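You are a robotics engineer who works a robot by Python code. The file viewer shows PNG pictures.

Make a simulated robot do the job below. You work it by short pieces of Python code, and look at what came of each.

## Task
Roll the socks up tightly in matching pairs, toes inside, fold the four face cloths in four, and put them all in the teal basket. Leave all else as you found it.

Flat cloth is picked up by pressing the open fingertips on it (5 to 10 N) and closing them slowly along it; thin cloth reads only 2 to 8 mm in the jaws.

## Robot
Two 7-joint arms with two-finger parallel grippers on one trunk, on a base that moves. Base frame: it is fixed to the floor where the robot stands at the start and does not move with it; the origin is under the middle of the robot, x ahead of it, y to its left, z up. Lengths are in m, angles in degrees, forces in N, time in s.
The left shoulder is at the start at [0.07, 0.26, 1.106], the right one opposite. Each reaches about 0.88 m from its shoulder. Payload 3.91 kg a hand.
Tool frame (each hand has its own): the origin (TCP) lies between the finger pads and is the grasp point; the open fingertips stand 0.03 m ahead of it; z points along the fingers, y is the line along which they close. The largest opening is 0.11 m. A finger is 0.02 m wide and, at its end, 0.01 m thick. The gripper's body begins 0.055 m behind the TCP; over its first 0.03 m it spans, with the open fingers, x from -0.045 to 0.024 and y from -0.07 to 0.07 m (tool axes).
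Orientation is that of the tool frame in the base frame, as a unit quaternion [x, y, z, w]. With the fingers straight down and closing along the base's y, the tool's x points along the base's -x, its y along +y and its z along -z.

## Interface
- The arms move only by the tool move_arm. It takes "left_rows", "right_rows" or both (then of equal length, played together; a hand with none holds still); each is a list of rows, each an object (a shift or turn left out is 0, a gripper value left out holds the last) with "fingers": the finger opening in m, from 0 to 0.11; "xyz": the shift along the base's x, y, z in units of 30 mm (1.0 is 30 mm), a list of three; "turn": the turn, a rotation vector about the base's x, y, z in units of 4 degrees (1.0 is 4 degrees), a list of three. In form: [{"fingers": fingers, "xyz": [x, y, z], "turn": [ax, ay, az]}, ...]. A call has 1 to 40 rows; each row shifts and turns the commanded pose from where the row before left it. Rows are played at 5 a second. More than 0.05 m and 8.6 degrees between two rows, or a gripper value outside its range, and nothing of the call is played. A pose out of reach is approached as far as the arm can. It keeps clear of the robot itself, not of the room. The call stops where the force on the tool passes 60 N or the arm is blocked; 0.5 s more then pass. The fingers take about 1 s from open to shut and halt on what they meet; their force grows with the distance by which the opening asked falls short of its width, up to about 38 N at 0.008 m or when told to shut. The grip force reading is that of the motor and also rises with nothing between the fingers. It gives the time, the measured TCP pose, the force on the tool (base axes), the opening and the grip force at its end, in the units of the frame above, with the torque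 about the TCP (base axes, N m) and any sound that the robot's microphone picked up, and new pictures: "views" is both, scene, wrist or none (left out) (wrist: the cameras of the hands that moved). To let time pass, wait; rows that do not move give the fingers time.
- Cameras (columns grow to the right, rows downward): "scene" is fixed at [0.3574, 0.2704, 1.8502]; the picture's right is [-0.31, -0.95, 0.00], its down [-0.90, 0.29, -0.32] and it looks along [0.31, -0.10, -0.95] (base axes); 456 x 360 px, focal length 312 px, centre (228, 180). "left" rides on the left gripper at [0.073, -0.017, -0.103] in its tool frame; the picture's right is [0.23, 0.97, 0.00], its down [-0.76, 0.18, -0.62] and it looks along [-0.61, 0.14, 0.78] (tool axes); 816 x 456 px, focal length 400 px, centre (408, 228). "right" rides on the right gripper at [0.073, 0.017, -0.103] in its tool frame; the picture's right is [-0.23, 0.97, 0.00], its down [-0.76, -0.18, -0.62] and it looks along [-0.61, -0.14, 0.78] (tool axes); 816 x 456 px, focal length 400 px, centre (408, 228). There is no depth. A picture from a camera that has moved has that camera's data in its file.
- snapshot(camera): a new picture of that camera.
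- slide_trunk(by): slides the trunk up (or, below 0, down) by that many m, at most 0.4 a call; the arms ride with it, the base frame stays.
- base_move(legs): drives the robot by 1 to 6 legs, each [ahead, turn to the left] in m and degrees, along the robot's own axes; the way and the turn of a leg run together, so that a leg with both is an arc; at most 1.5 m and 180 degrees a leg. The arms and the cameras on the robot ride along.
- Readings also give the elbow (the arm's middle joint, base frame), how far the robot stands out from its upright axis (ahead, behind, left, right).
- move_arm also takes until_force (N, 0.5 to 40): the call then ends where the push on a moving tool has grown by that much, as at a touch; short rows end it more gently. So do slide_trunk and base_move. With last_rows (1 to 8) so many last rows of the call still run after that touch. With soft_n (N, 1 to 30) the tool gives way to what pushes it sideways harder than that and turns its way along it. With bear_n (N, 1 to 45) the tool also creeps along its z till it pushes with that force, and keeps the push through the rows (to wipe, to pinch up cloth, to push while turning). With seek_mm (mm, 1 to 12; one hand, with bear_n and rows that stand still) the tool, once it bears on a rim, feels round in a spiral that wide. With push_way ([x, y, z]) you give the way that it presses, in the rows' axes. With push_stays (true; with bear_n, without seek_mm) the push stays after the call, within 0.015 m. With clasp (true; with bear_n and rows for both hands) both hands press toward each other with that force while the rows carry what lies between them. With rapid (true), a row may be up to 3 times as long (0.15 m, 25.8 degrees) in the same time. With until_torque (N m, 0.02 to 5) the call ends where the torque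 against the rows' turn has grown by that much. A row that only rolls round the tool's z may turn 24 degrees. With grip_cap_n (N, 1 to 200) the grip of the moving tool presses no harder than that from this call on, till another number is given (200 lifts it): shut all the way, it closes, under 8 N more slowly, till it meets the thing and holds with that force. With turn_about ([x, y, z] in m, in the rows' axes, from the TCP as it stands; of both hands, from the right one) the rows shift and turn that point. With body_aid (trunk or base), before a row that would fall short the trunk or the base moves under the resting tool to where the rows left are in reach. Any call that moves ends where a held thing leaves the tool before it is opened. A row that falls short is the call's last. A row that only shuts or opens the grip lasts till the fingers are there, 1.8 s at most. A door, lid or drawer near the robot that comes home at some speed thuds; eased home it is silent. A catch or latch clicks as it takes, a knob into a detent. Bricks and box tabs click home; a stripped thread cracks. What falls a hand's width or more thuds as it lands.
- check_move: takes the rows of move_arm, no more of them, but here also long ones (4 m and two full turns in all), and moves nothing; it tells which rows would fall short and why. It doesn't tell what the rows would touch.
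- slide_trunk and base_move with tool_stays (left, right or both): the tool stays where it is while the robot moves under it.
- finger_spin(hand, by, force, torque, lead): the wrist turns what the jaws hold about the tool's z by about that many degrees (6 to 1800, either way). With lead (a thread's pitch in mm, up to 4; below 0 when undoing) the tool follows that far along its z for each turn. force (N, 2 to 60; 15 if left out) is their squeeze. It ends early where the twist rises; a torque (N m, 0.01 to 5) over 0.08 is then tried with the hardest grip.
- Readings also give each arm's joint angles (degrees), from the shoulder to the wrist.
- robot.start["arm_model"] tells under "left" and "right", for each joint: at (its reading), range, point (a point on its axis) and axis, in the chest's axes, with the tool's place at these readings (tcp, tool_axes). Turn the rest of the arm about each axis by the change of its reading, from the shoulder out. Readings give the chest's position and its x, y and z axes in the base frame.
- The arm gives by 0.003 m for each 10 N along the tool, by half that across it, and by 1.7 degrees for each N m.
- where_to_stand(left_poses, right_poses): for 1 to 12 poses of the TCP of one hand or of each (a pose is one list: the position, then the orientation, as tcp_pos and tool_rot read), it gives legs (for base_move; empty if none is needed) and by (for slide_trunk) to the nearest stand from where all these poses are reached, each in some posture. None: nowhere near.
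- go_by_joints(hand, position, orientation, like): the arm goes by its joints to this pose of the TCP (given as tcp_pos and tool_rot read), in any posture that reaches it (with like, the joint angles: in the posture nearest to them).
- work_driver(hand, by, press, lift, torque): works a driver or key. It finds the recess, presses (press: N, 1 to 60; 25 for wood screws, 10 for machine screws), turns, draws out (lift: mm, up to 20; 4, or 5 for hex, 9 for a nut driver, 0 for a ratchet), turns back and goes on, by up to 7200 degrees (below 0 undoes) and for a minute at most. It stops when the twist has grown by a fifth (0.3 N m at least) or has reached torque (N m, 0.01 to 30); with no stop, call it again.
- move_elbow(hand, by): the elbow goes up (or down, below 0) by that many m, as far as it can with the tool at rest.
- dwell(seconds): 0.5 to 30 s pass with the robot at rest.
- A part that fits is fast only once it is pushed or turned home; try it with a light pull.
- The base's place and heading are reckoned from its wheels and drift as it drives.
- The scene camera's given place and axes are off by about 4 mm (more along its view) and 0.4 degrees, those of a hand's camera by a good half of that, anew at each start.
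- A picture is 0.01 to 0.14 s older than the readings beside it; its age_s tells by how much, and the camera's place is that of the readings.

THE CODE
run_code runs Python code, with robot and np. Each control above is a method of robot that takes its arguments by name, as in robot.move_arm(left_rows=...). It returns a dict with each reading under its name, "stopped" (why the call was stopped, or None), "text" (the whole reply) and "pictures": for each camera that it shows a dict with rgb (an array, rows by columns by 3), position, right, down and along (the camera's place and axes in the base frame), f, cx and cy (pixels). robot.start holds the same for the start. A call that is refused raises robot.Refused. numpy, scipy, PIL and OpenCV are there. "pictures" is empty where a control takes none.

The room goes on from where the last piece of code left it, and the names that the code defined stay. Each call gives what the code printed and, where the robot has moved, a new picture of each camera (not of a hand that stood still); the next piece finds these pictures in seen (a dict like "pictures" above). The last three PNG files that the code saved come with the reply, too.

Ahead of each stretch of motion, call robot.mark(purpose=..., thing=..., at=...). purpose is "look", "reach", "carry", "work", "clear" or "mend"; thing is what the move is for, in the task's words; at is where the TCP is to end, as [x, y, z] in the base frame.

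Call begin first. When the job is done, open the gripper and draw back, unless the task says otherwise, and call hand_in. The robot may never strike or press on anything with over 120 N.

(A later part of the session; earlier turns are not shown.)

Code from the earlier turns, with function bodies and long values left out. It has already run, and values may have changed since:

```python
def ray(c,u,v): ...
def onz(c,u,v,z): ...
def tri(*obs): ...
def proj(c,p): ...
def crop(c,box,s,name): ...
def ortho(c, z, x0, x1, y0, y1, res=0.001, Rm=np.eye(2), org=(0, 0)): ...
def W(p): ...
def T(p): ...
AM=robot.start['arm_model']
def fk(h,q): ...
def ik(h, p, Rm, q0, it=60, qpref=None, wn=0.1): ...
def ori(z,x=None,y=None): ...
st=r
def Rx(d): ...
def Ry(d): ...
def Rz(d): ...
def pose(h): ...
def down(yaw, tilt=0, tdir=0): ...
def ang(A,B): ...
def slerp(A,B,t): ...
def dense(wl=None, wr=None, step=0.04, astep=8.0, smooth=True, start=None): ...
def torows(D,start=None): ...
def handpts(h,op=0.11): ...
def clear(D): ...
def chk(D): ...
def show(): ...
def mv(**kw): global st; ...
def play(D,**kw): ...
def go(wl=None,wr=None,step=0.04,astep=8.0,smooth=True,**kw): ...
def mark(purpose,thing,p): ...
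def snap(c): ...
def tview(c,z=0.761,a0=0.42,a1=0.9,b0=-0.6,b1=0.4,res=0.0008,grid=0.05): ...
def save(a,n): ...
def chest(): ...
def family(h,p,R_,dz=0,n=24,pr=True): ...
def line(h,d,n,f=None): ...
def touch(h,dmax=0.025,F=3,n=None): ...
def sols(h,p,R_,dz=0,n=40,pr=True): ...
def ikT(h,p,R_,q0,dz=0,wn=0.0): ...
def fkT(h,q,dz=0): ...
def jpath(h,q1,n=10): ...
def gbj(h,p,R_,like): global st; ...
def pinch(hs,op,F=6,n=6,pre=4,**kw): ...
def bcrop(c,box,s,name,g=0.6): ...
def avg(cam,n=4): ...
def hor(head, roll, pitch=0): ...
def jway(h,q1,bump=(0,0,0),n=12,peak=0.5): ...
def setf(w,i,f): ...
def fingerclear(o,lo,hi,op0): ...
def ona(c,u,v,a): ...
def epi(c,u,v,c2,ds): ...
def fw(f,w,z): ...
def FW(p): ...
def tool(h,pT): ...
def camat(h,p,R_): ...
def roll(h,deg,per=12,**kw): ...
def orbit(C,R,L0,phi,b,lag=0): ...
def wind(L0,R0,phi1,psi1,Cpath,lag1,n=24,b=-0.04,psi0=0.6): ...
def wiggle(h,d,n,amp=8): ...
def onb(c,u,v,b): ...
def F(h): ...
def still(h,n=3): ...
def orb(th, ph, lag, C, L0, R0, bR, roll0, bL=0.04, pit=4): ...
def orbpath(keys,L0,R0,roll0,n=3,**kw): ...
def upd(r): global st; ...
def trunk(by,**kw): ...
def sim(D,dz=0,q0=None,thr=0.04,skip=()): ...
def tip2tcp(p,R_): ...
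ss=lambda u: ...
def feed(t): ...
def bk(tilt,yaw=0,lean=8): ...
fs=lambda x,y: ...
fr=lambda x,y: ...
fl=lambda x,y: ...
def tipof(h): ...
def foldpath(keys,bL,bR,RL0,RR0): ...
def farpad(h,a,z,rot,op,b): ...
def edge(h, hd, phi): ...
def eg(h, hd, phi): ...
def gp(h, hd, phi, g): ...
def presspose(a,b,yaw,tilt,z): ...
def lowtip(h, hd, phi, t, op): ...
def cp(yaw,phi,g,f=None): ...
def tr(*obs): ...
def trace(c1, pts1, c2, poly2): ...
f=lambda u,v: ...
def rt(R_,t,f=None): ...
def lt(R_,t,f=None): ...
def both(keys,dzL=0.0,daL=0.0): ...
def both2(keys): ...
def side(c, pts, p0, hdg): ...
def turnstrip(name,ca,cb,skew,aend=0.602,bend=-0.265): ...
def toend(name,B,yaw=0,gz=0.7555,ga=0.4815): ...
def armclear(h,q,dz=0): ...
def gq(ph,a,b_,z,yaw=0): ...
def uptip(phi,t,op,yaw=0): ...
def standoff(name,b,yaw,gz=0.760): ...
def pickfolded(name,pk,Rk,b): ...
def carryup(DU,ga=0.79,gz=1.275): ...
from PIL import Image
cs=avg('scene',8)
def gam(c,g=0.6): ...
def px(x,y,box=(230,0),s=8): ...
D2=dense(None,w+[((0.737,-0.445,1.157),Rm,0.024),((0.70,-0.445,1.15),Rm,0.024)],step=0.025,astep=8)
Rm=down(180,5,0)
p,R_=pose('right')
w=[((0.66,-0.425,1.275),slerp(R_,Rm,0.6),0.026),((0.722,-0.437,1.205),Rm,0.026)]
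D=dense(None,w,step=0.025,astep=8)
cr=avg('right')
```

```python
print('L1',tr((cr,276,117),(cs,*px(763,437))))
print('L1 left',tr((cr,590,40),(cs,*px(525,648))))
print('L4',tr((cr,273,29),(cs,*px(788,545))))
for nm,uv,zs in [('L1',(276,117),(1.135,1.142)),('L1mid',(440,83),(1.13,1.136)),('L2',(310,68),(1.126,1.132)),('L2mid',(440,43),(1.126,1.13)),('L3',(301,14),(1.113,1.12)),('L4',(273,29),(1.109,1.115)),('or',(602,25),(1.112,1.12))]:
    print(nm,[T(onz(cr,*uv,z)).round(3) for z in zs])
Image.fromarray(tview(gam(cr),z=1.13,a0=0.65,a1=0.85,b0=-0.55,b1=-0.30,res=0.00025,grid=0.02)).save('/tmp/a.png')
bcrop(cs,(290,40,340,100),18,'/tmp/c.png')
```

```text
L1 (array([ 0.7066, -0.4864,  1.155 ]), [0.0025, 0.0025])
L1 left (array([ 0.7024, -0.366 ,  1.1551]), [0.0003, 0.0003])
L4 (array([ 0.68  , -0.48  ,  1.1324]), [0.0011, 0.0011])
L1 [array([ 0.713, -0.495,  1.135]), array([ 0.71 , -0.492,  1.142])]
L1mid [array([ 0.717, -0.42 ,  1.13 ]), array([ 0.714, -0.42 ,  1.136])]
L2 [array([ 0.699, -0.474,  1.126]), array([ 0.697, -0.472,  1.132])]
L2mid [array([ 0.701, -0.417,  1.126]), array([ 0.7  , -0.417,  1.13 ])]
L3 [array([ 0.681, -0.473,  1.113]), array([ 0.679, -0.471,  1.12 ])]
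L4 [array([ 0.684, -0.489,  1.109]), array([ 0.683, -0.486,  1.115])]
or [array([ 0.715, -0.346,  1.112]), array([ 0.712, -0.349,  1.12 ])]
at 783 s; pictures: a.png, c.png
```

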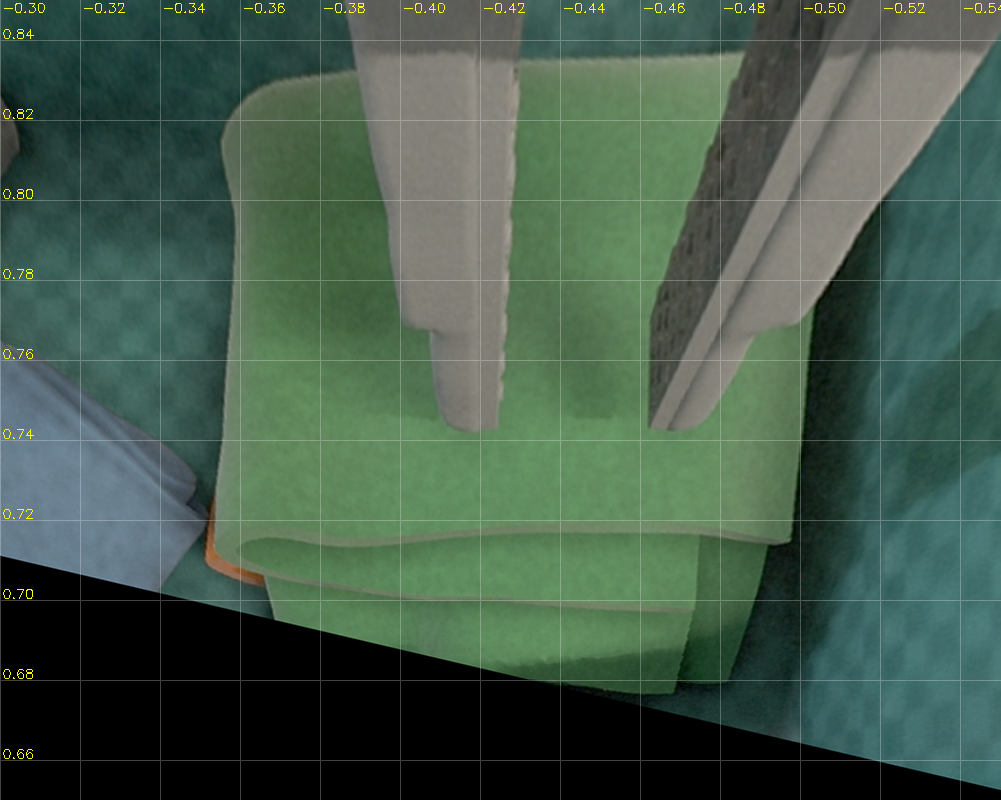

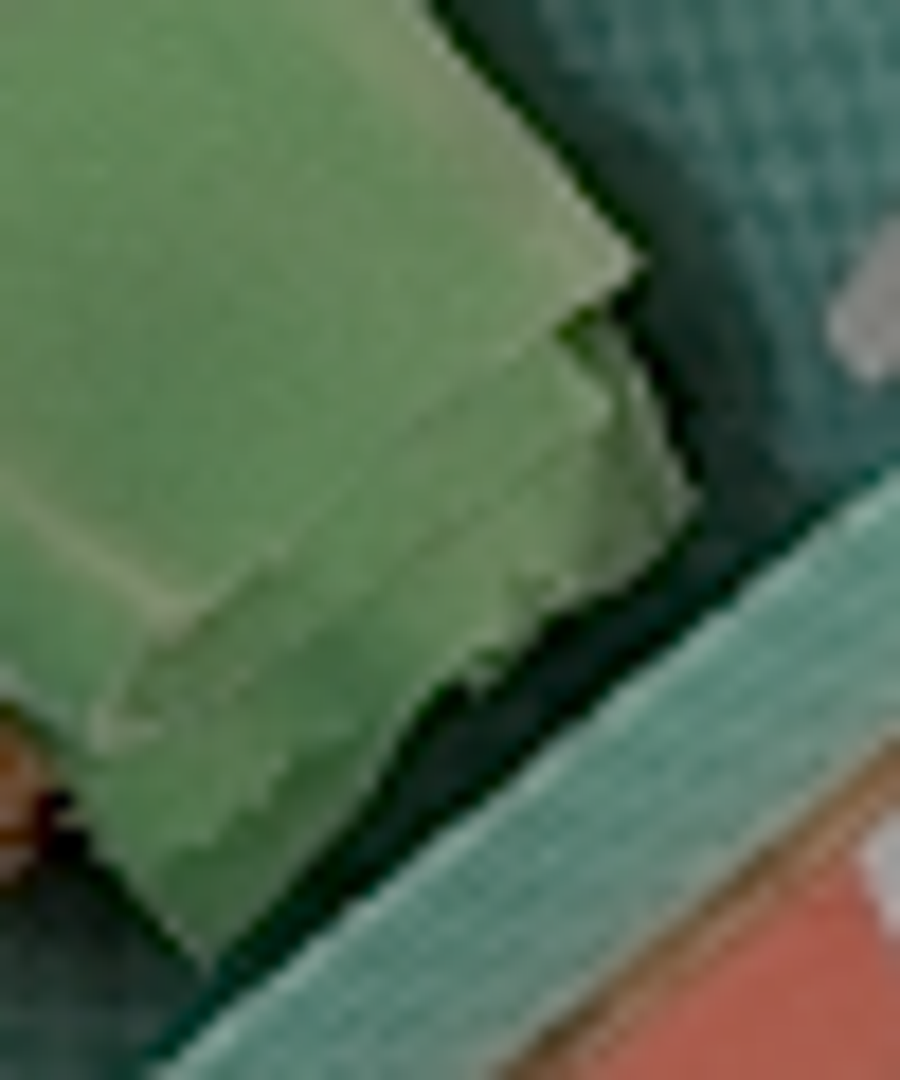

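```python
Rm=down(180,3,0)
def tp(a,b,z,f=None,R_=None):
    R_=Rm if R_ is None else R_
    return (np.array([a,b,z])-0.03*R_[:,2],R_,f)
w=[tp(0.738,-0.433,1.155,0.05),tp(0.739,-0.433,1.134,0.05)]
D=dense(None,w,step=0.009,astep=4,smooth=False);print(clear(D))
mark('mend','green face cloth',tp(0.715,-0.433,1.134)[0]);r=play(D);print(T(st['right_wrist_force']).round(1))
c0=snap('right')
go(None,[tp(0.724,-0.433,1.1335,0.05)],step=0.004);show()
cr=avg('right');bcrop(cr,(108,0,708,340),1.6,'/tmp/b.png');bcrop(c0,(108,0,708,340),1.6,'/tmp/a.png')
cs2=avg('scene');bcrop(cs2,(230,0,370,130),8,'/tmp/c.png')
```

```text
{('right', 'bRight'): (0.02, 5)}
  > ["right joints allow a turn about the tool's z of: [70.0, -290.0]"]
[ 0.3 -1.6  4.2]
  > ["right joints allow a turn about the tool's z of: [60.0, -290.0]"]
left p [0.4855 0.0759 1.102 ] z [ 0.09 -0.93 -0.37] x [-0.41 -0.37  0.83] op 0.0347 gf 0.0 F [-0.1 -2.2  0.8] q [68.9, 52.5, -95.1, 123.4, -14.3, 5.0, -143.2] el [0.37 0.53 1.26]
right p [ 0.7234 -0.433   1.1642] z [ 0.05  0.   -1.  ] x [-1.    0.   -0.05] op 0.0496 gf 0.0 F [ 1.7 -0.8  5.1] q [107.6, 27.8, -125.6, 48.3, -76.7, 28.6, 110.0] el [ 0.47 -0.43  1.44]
t 785.4 chest z 1.3529 stopped None []
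at 786 s; pictures: scene, right, b.png, a.png, c.png
```

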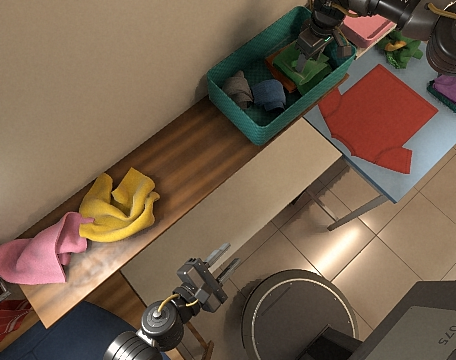

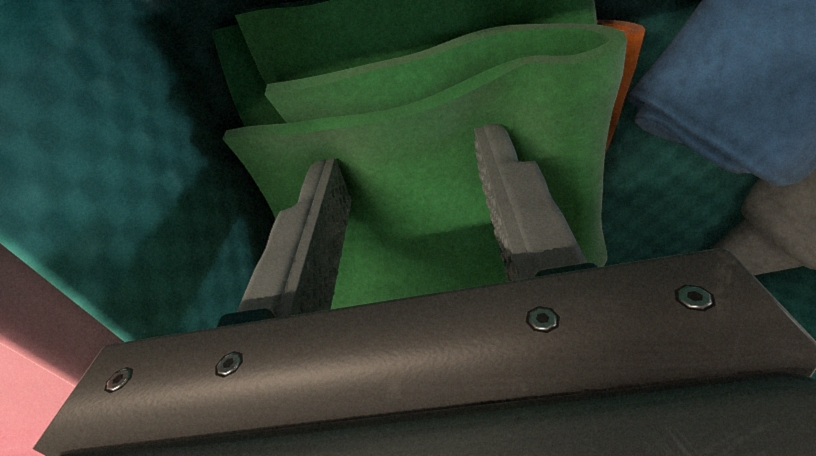

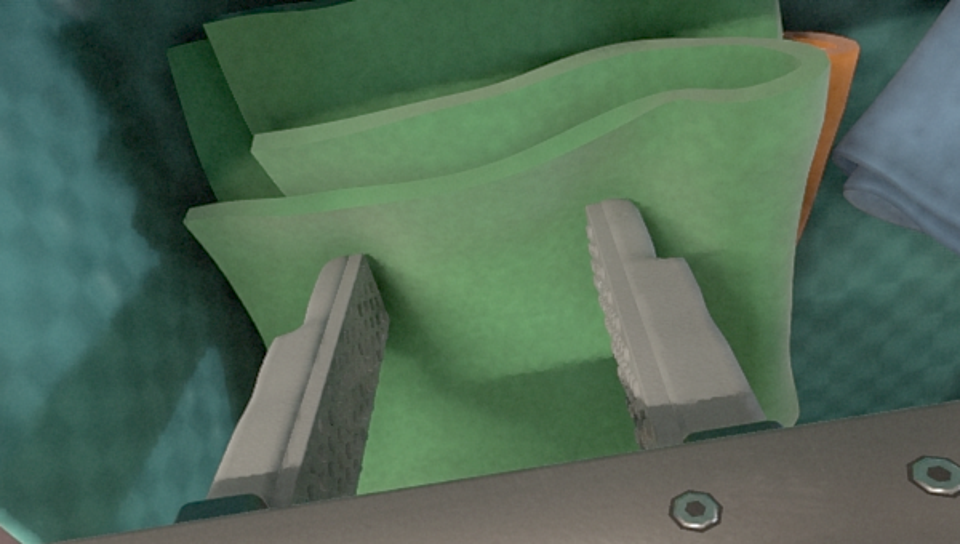

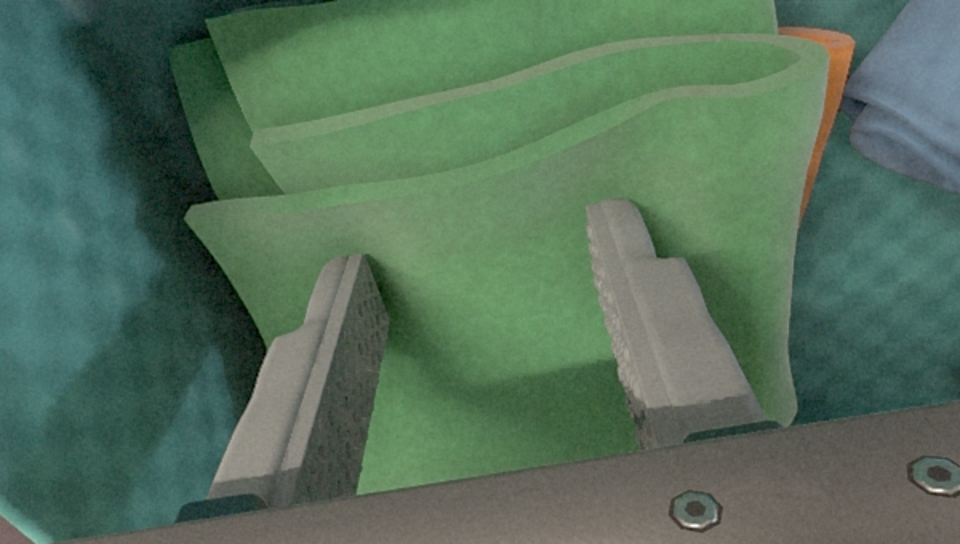

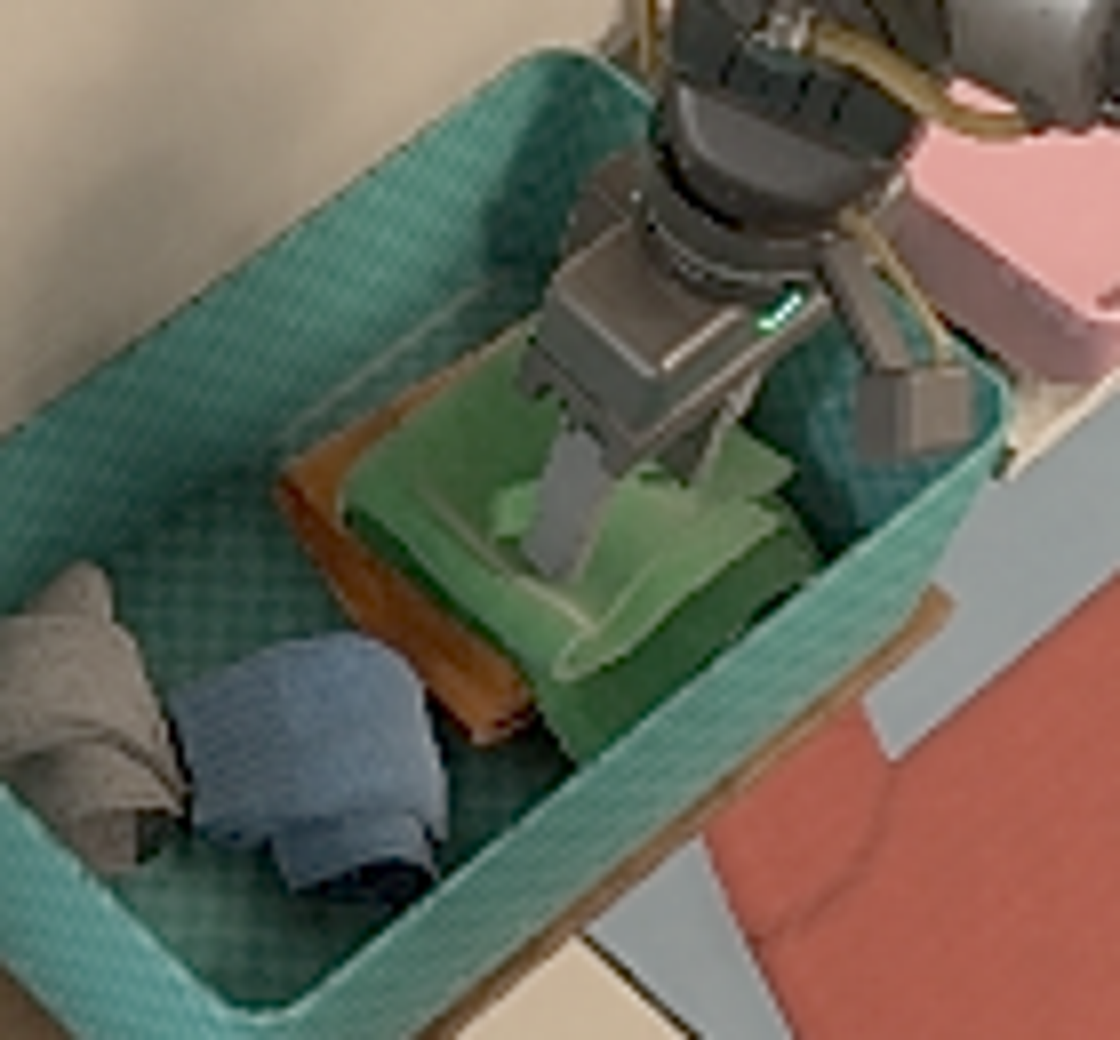

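```python
mark('mend','green face cloth',tp(0.726,-0.433,1.139)[0])
go(None,[tp(0.742,-0.433,1.1337,0.05)],step=0.005)
go(None,[tp(0.742,-0.433,1.139,0.05)],step=0.004);print(T(st['right_wrist_force']).round(1))
c0=snap('right')
go(None,[tp(0.728,-0.433,1.139,0.05)],step=0.004);show()
cr=avg('right');bcrop(cr,(108,0,708,340),1.6,'/tmp/b.png');bcrop(c0,(108,0,708,340),1.6,'/tmp/a.png')
cs2=avg('scene');bcrop(cs2,(230,0,370,130),8,'/tmp/c.png')
```

```text
> ["right joints allow a turn about the tool's z of: [70.0, -290.0]"]
  > ["right joints allow a turn about the tool's z of: [70.0, -290.0]"]
[-1.1 -0.4  2.3]
  > ["right joints allow a turn about the tool's z of: [70.0, -290.0]"]
left p [0.4856 0.0758 1.102 ] z [ 0.09 -0.93 -0.37] x [-0.41 -0.37  0.83] op 0.0347 gf 0.1 F [-0.3 -1.9  0.3] q [69.0, 52.5, -95.1, 123.5, -14.3, 5.0, -143.1] el [0.37 0.53 1.26]
right p [ 0.7277 -0.433   1.1684] z [ 0.05 -0.   -1.  ] x [-1.    0.   -0.05] op 0.05 gf 0.1 F [ 0.8 -0.4  2.5] q [108.1, 26.2, -128.2, 46.2, -76.2, 31.2, 109.5] el [ 0.47 -0.42  1.44]
t 788.9 chest z 1.3522 stopped None []
at 789 s; pictures: scene, right, b.png, a.png, c.png
```

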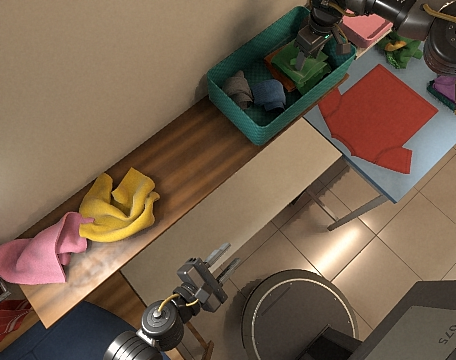

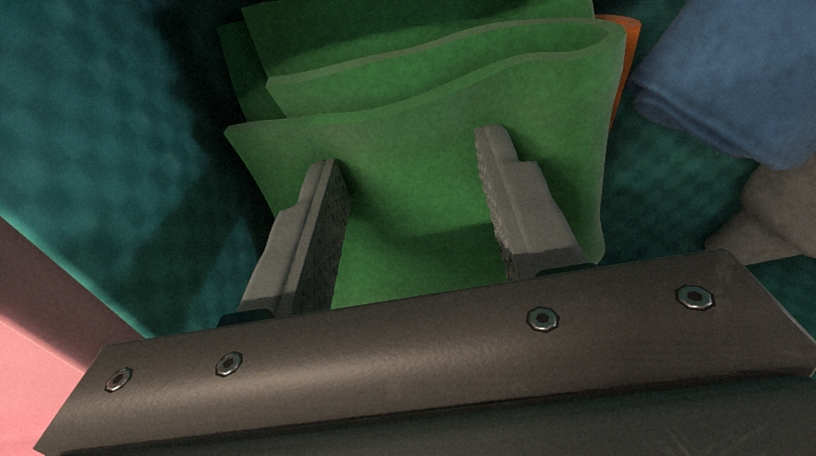

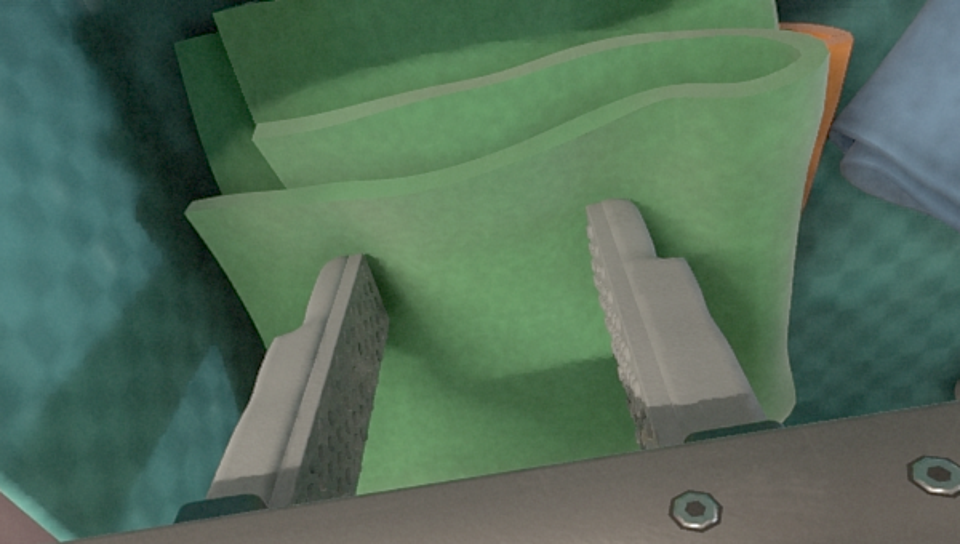

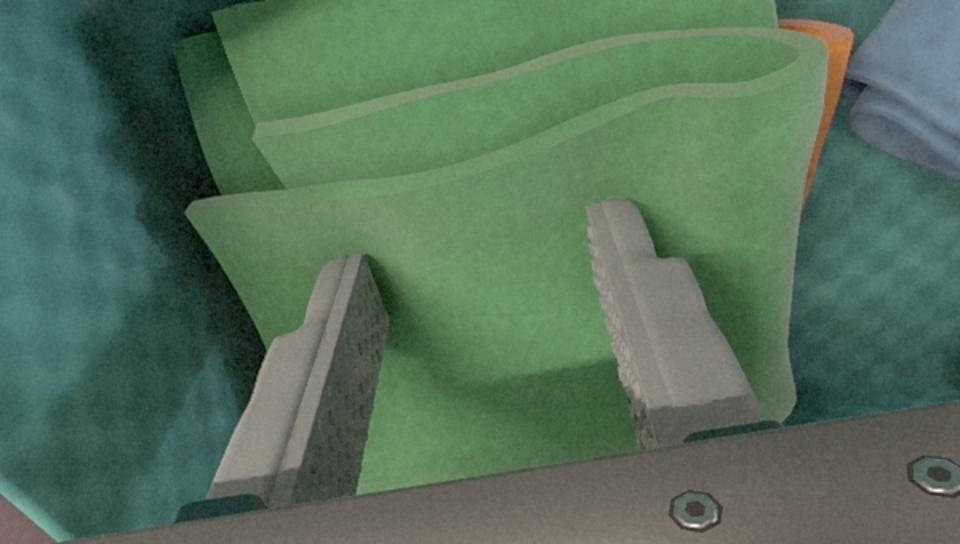

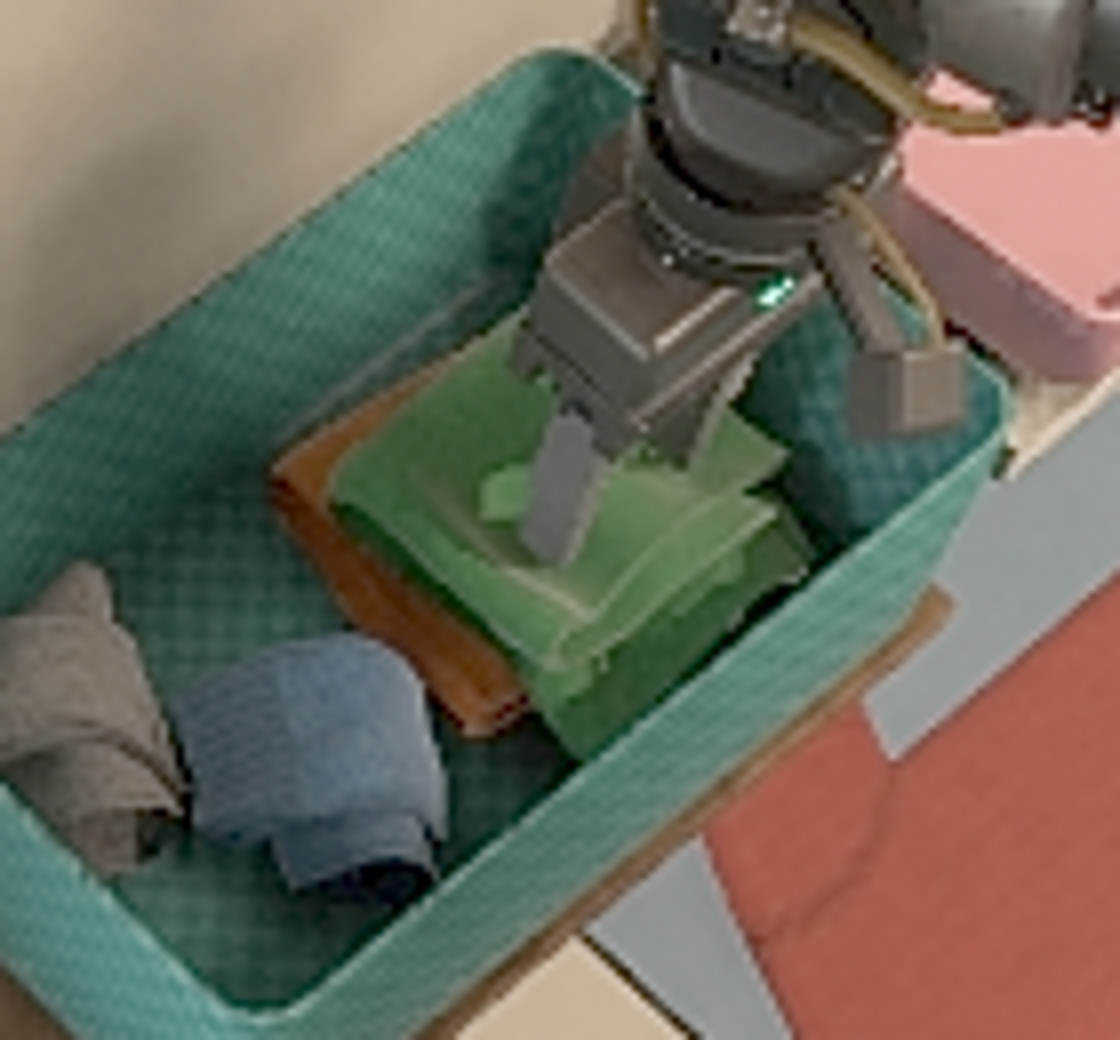

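```python
mark('mend','green face cloth',tp(0.735,-0.446,1.136)[0])
w=[tp(0.743,-0.433,1.138,0.05),tp(0.743,-0.433,1.152,0.05),tp(0.740,-0.439,1.163,0.026),tp(0.737,-0.444,1.156,0.026),tp(0.736,-0.445,1.136,0.026)]
D=dense(None,w,step=0.007,smooth=False);print(clear(D));play(D);print(T(st['right_wrist_force']).round(1))
pinch(('right',),0.026,F=6,n=5,pre=2);show()
cr=avg('right');bcrop(cr,(108,0,708,340),1.6,'/tmp/b.png')
```

```text
{('right', 'bRight'): (0.018, 9)}
  > ["right joints allow a turn about the tool's z of: [70.0, -290.0]"]
[ 0.3 -0.7  3.2]
  > ["right joints allow a turn about the tool's z of: [70.0, -290.0]"]
left p [0.4853 0.0761 1.1022] z [ 0.09 -0.93 -0.37] x [-0.41 -0.37  0.83] op 0.0347 gf 0.1 F [ 0.2 -1.9  0.7] q [68.9, 52.5, -95.1, 123.4, -14.3, 5.0, -143.2] el [0.37 0.53 1.26]
right p [ 0.7336 -0.4445  1.1624] z [ 0.06 -0.   -1.  ] x [-1.    0.   -0.06] op 0.0082 gf 16.1 F [ 0.5 -1.2  6.1] q [107.5, 25.0, -133.5, 43.2, -72.6, 35.7, 109.1] el [ 0.47 -0.41  1.44]
t 798.2 chest z 1.3531 stopped None []
at 798 s; pictures: scene, right, b.png
```

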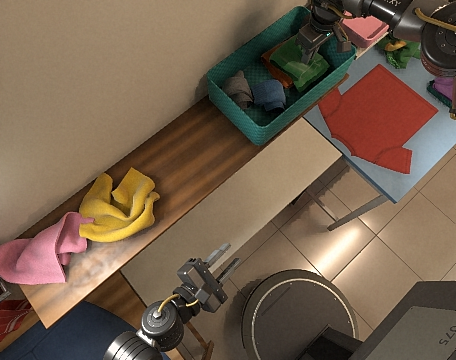

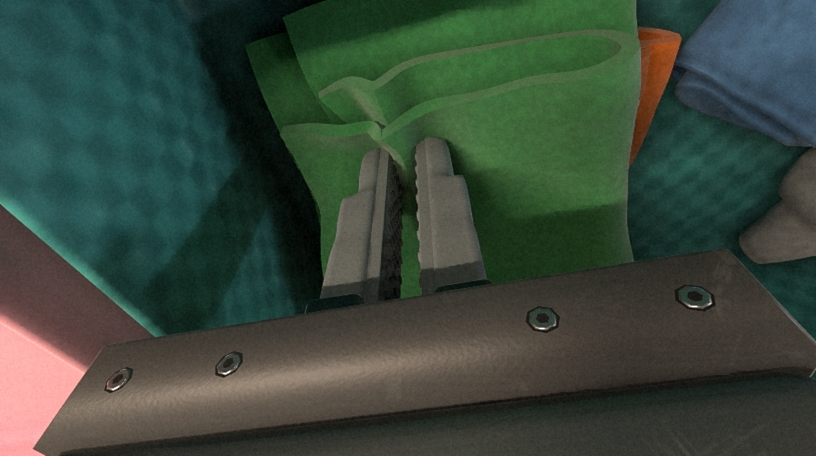

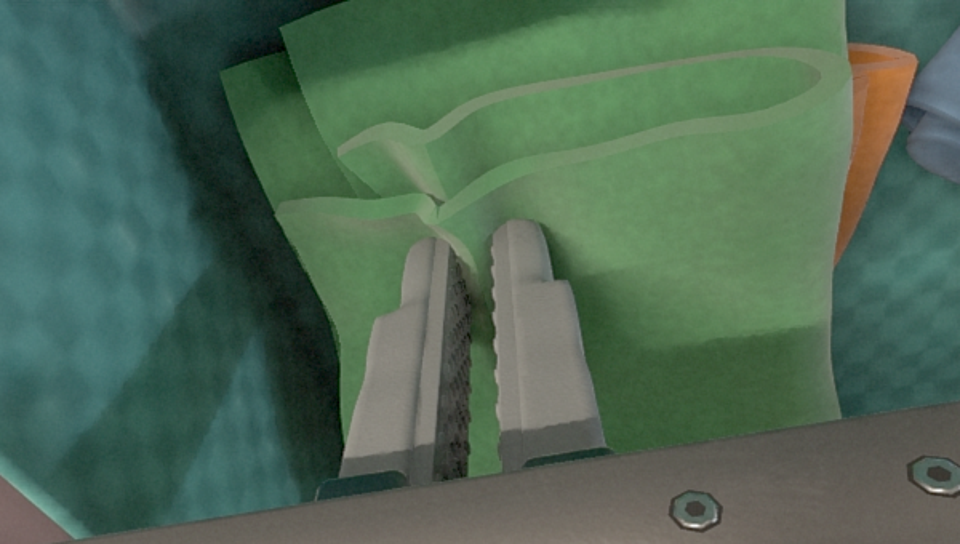

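```python
mark('mend','green face cloth',tp(0.715,-0.445,1.165)[0])
w=[tp(0.737,-0.445,1.155),tp(0.733,-0.445,1.172),tp(0.716,-0.445,1.168)]
go(None,w,step=0.007);show()
cr=avg('right');bcrop(cr,(108,0,708,340),1.6,'/tmp/b.png')
cs2=avg('scene');bcrop(cs2,(230,0,370,130),8,'/tmp/c.png')
for nm,uv,zs in []:
    pass
```

```text
> ["right joints allow a turn about the tool's z of: [60.0, -290.0]"]
left p [0.4856 0.0754 1.1021] z [ 0.09 -0.93 -0.37] x [-0.41 -0.37  0.83] op 0.0347 gf 0.1 F [ 0.  -1.7  0.7] q [68.9, 52.5, -95.1, 123.4, -14.3, 5.0, -143.2] el [0.37 0.53 1.26]
right p [ 0.7147 -0.4462  1.1953] z [ 0.05  0.01 -1.  ] x [-1.   -0.   -0.05] op 0.0082 gf 15.1 F [-0.1 -0.7  0.4] q [112.4, 28.3, -130.7, 50.0, -76.8, 33.2, 109.2] el [ 0.46 -0.43  1.46]
t 800.4 chest z 1.3531 stopped None []
at 800 s; pictures: scene, right, b.png, c.png
```

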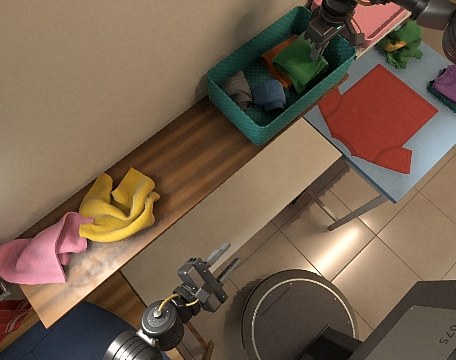

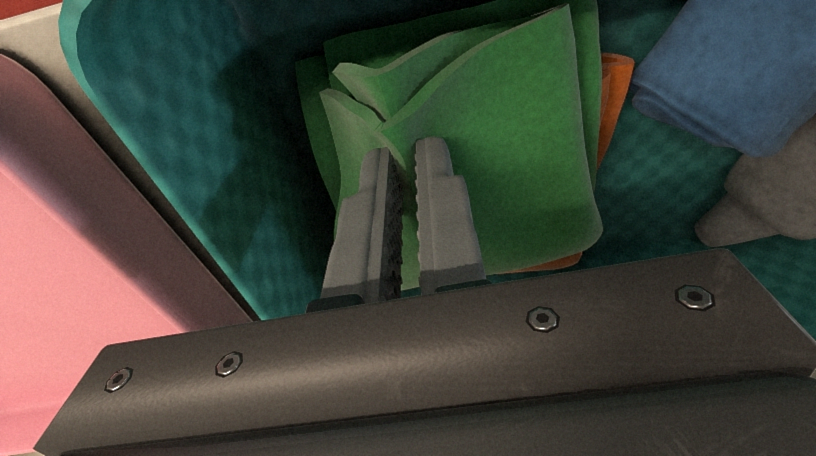

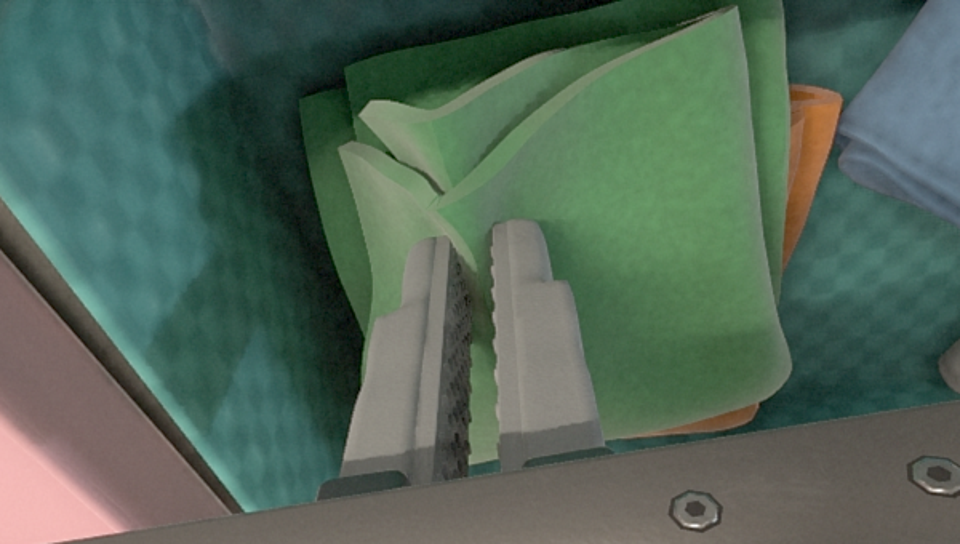

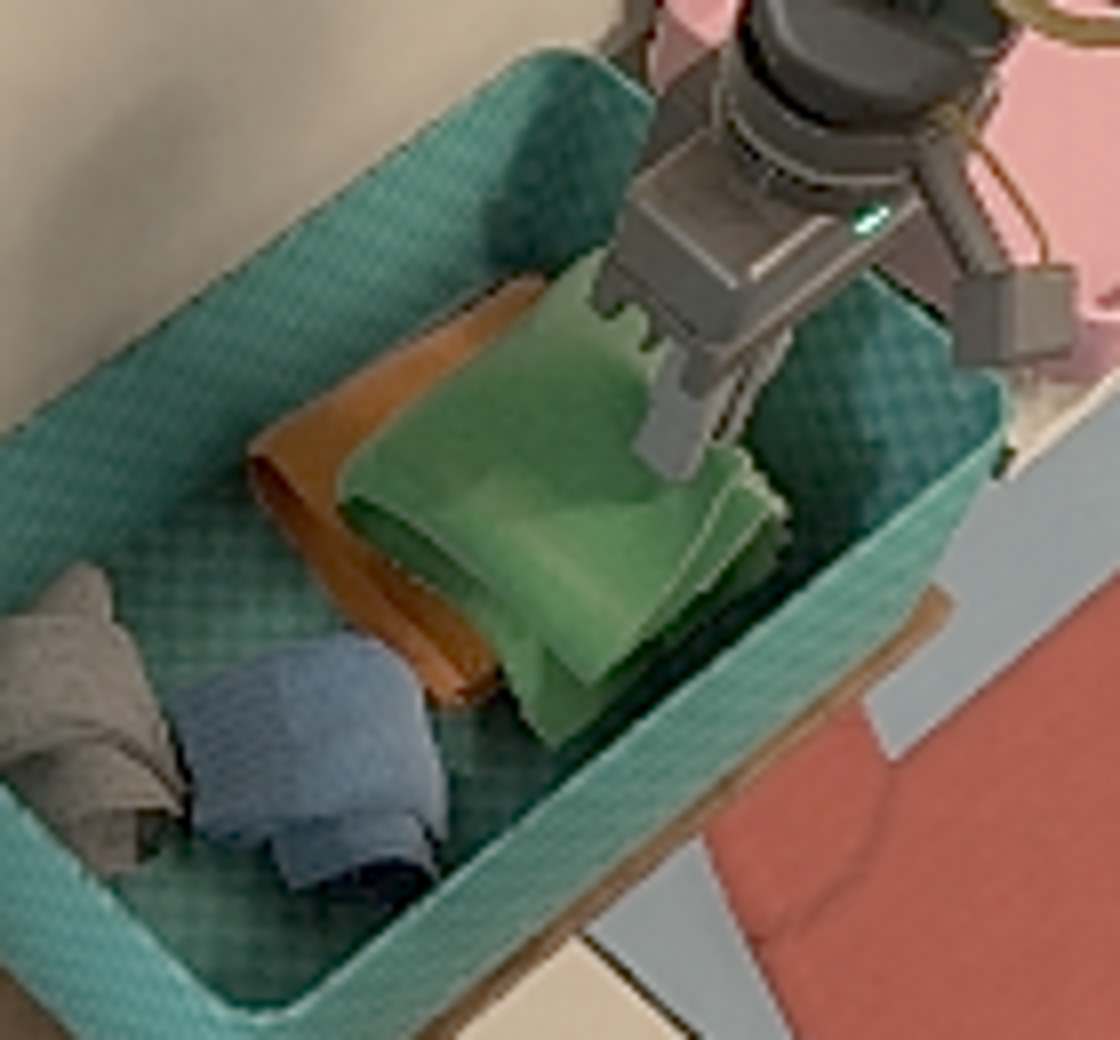

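```python
mark('mend','green face cloth',tp(0.714,-0.445,1.134)[0])
go(None,[tp(0.714,-0.445,1.15),tp(0.714,-0.445,1.1335)],step=0.008);print(T(st['right_wrist_force']).round(1))
mv(right_rows=[{'fingers':0.018},{'fingers':0.031},{},{}])
mark('clear','green face cloth',tp(0.722,-0.437,1.18)[0])
go(None,[tp(0.714,-0.445,1.155,0.031),tp(0.72,-0.437,1.18,0.031)],step=0.012);show()
cr=avg('right');bcrop(cr,(108,0,708,340),1.6,'/tmp/b.png')
cs2=avg('scene');bcrop(cs2,(230,0,370,130),8,'/tmp/c.png')
Image.fromarray(tview(gam(cr),z=1.138,a0=0.65,a1=0.85,b0=-0.55,b1=-0.30,res=0.00025,grid=0.02)).save('/tmp/a.png')
```

```text
> ["right joints allow a turn about the tool's z of: [60.0, -290.0]"]
[-0.1 -0.7  2.1]
  > ["right joints allow a turn about the tool's z of: [60.0, -290.0]"]
  > ["right joints allow a turn about the tool's z of: [60.0, -290.0]"]
left p [0.4859 0.0757 1.1019] z [ 0.09 -0.93 -0.37] x [-0.41 -0.37  0.83] op 0.0347 gf 0.0 F [-0.2 -1.9  0.6] q [68.9, 52.5, -95.1, 123.4, -14.3, 5.0, -143.2] el [0.37 0.53 1.26]
right p [ 0.718  -0.4371  1.2087] z [ 0.05  0.   -1.  ] x [-1.    0.   -0.05] op 0.0309 gf 0.1 F [-0.2 -0.7  0.2] q [112.9, 27.0, -129.6, 48.5, -79.0, 33.1, 108.7] el [ 0.46 -0.42  1.47]
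t 804.7 chest z 1.3531 stopped None []
at 805 s; pictures: scene, right, b.png, c.png, a.png
```

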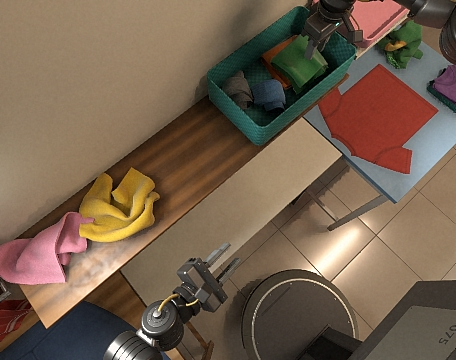

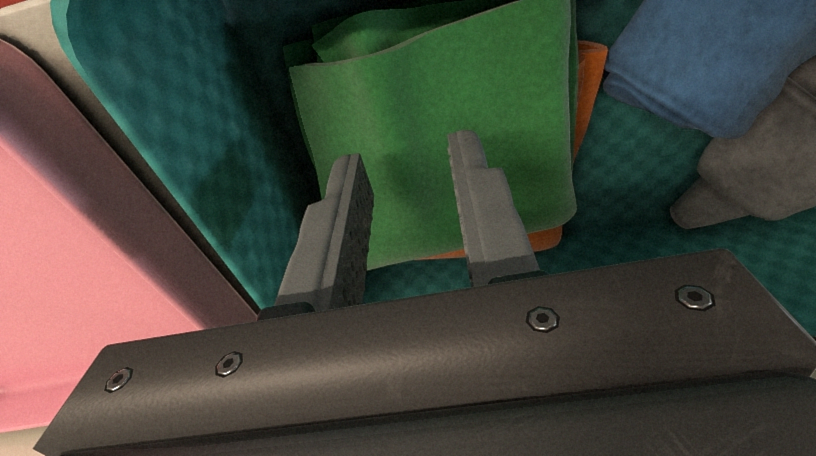

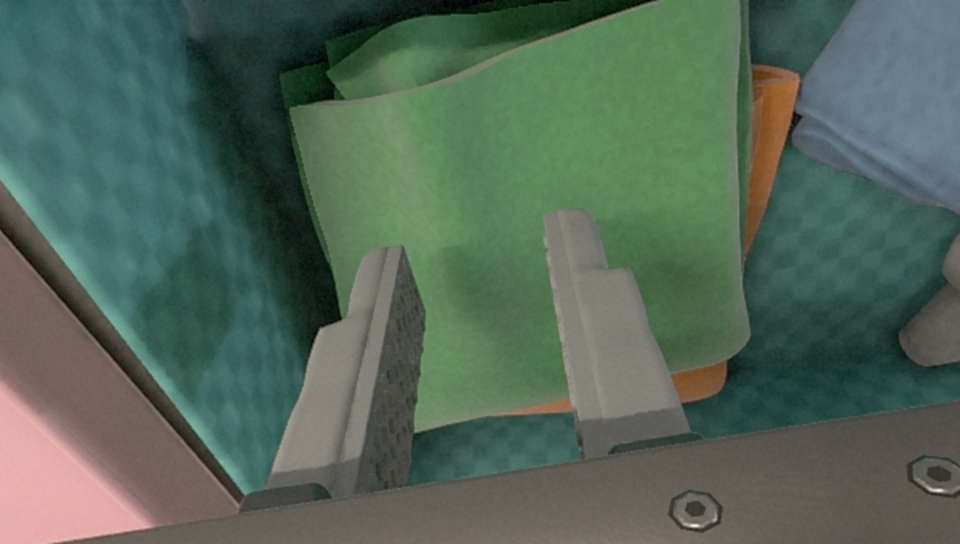

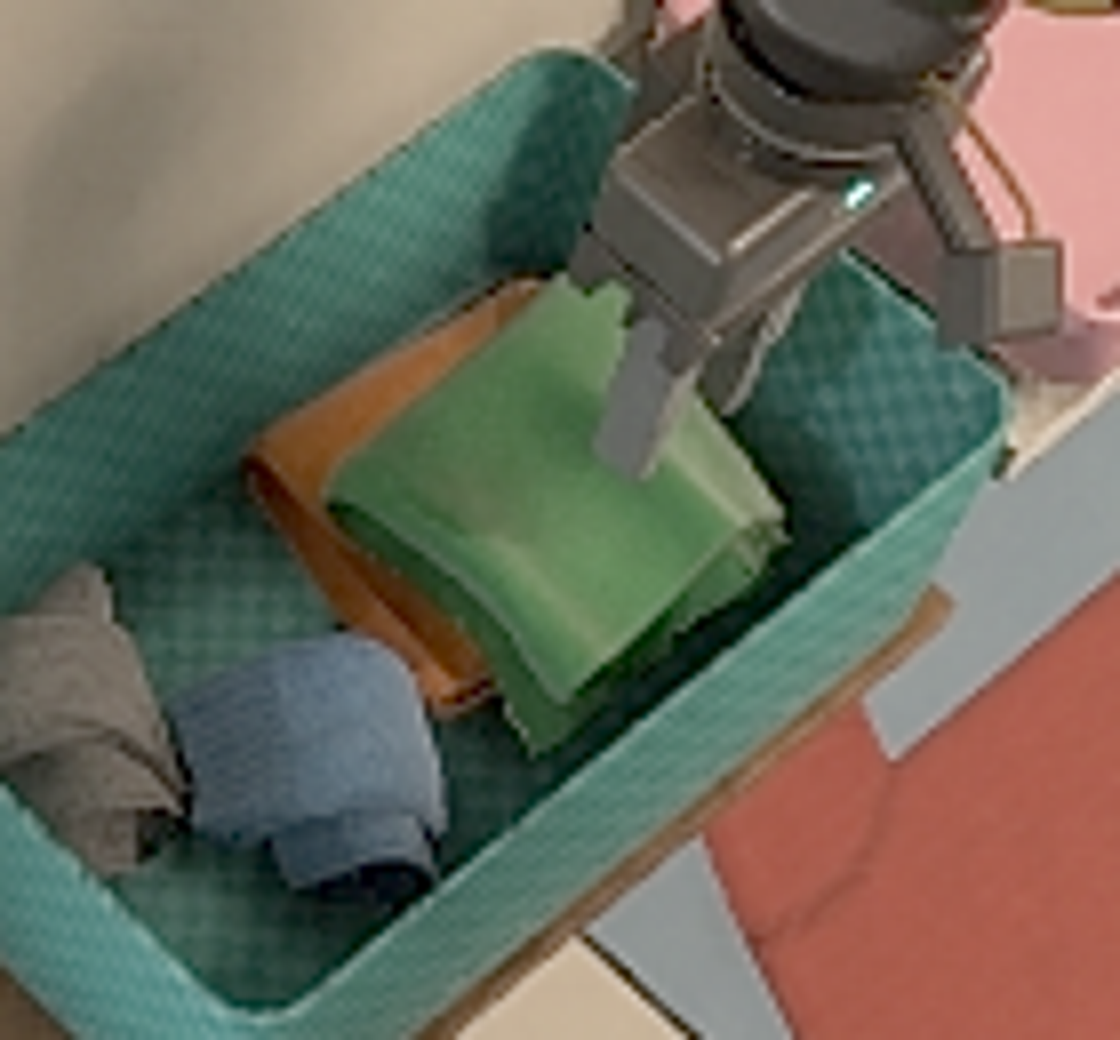

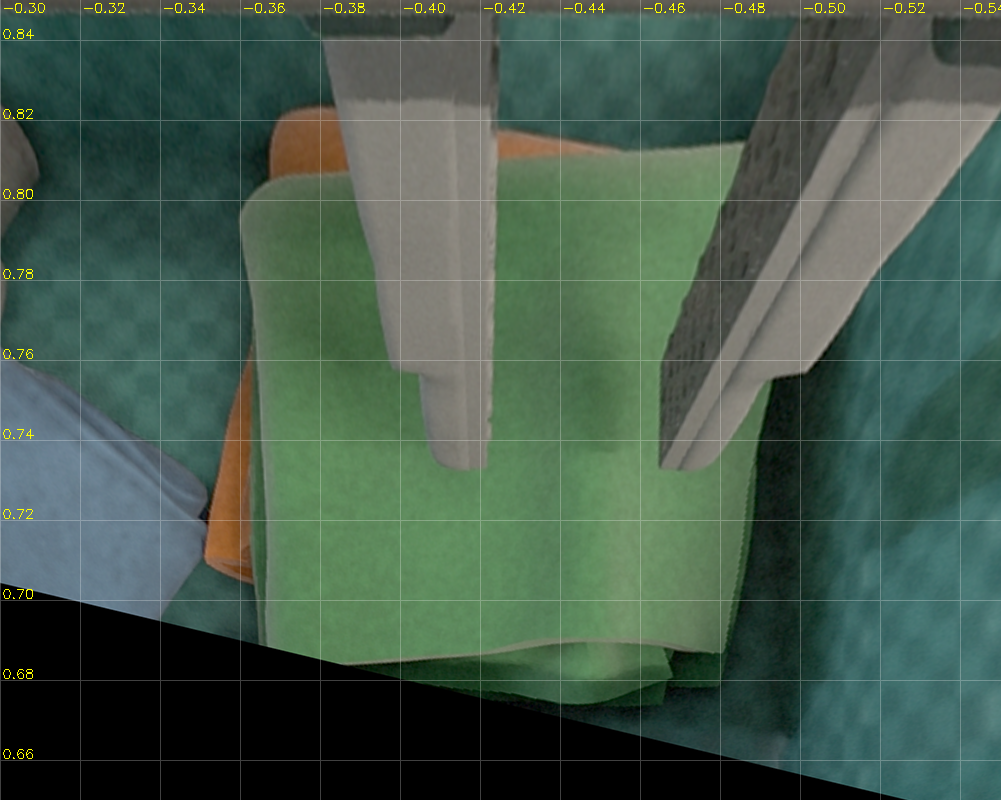

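```python
cs=avg('scene',10)
Image.fromarray(tview(gam(cs,0.9),z=1.11,a0=0.60,a1=0.88,b0=0.04,b1=0.52,res=0.0004,grid=0.02)).save('/tmp/a.png')
bcrop(cs,(0,155,170,300),7,'/tmp/b.png',g=0.9)
```

```text
at 805 s; pictures: a.png, b.png
```

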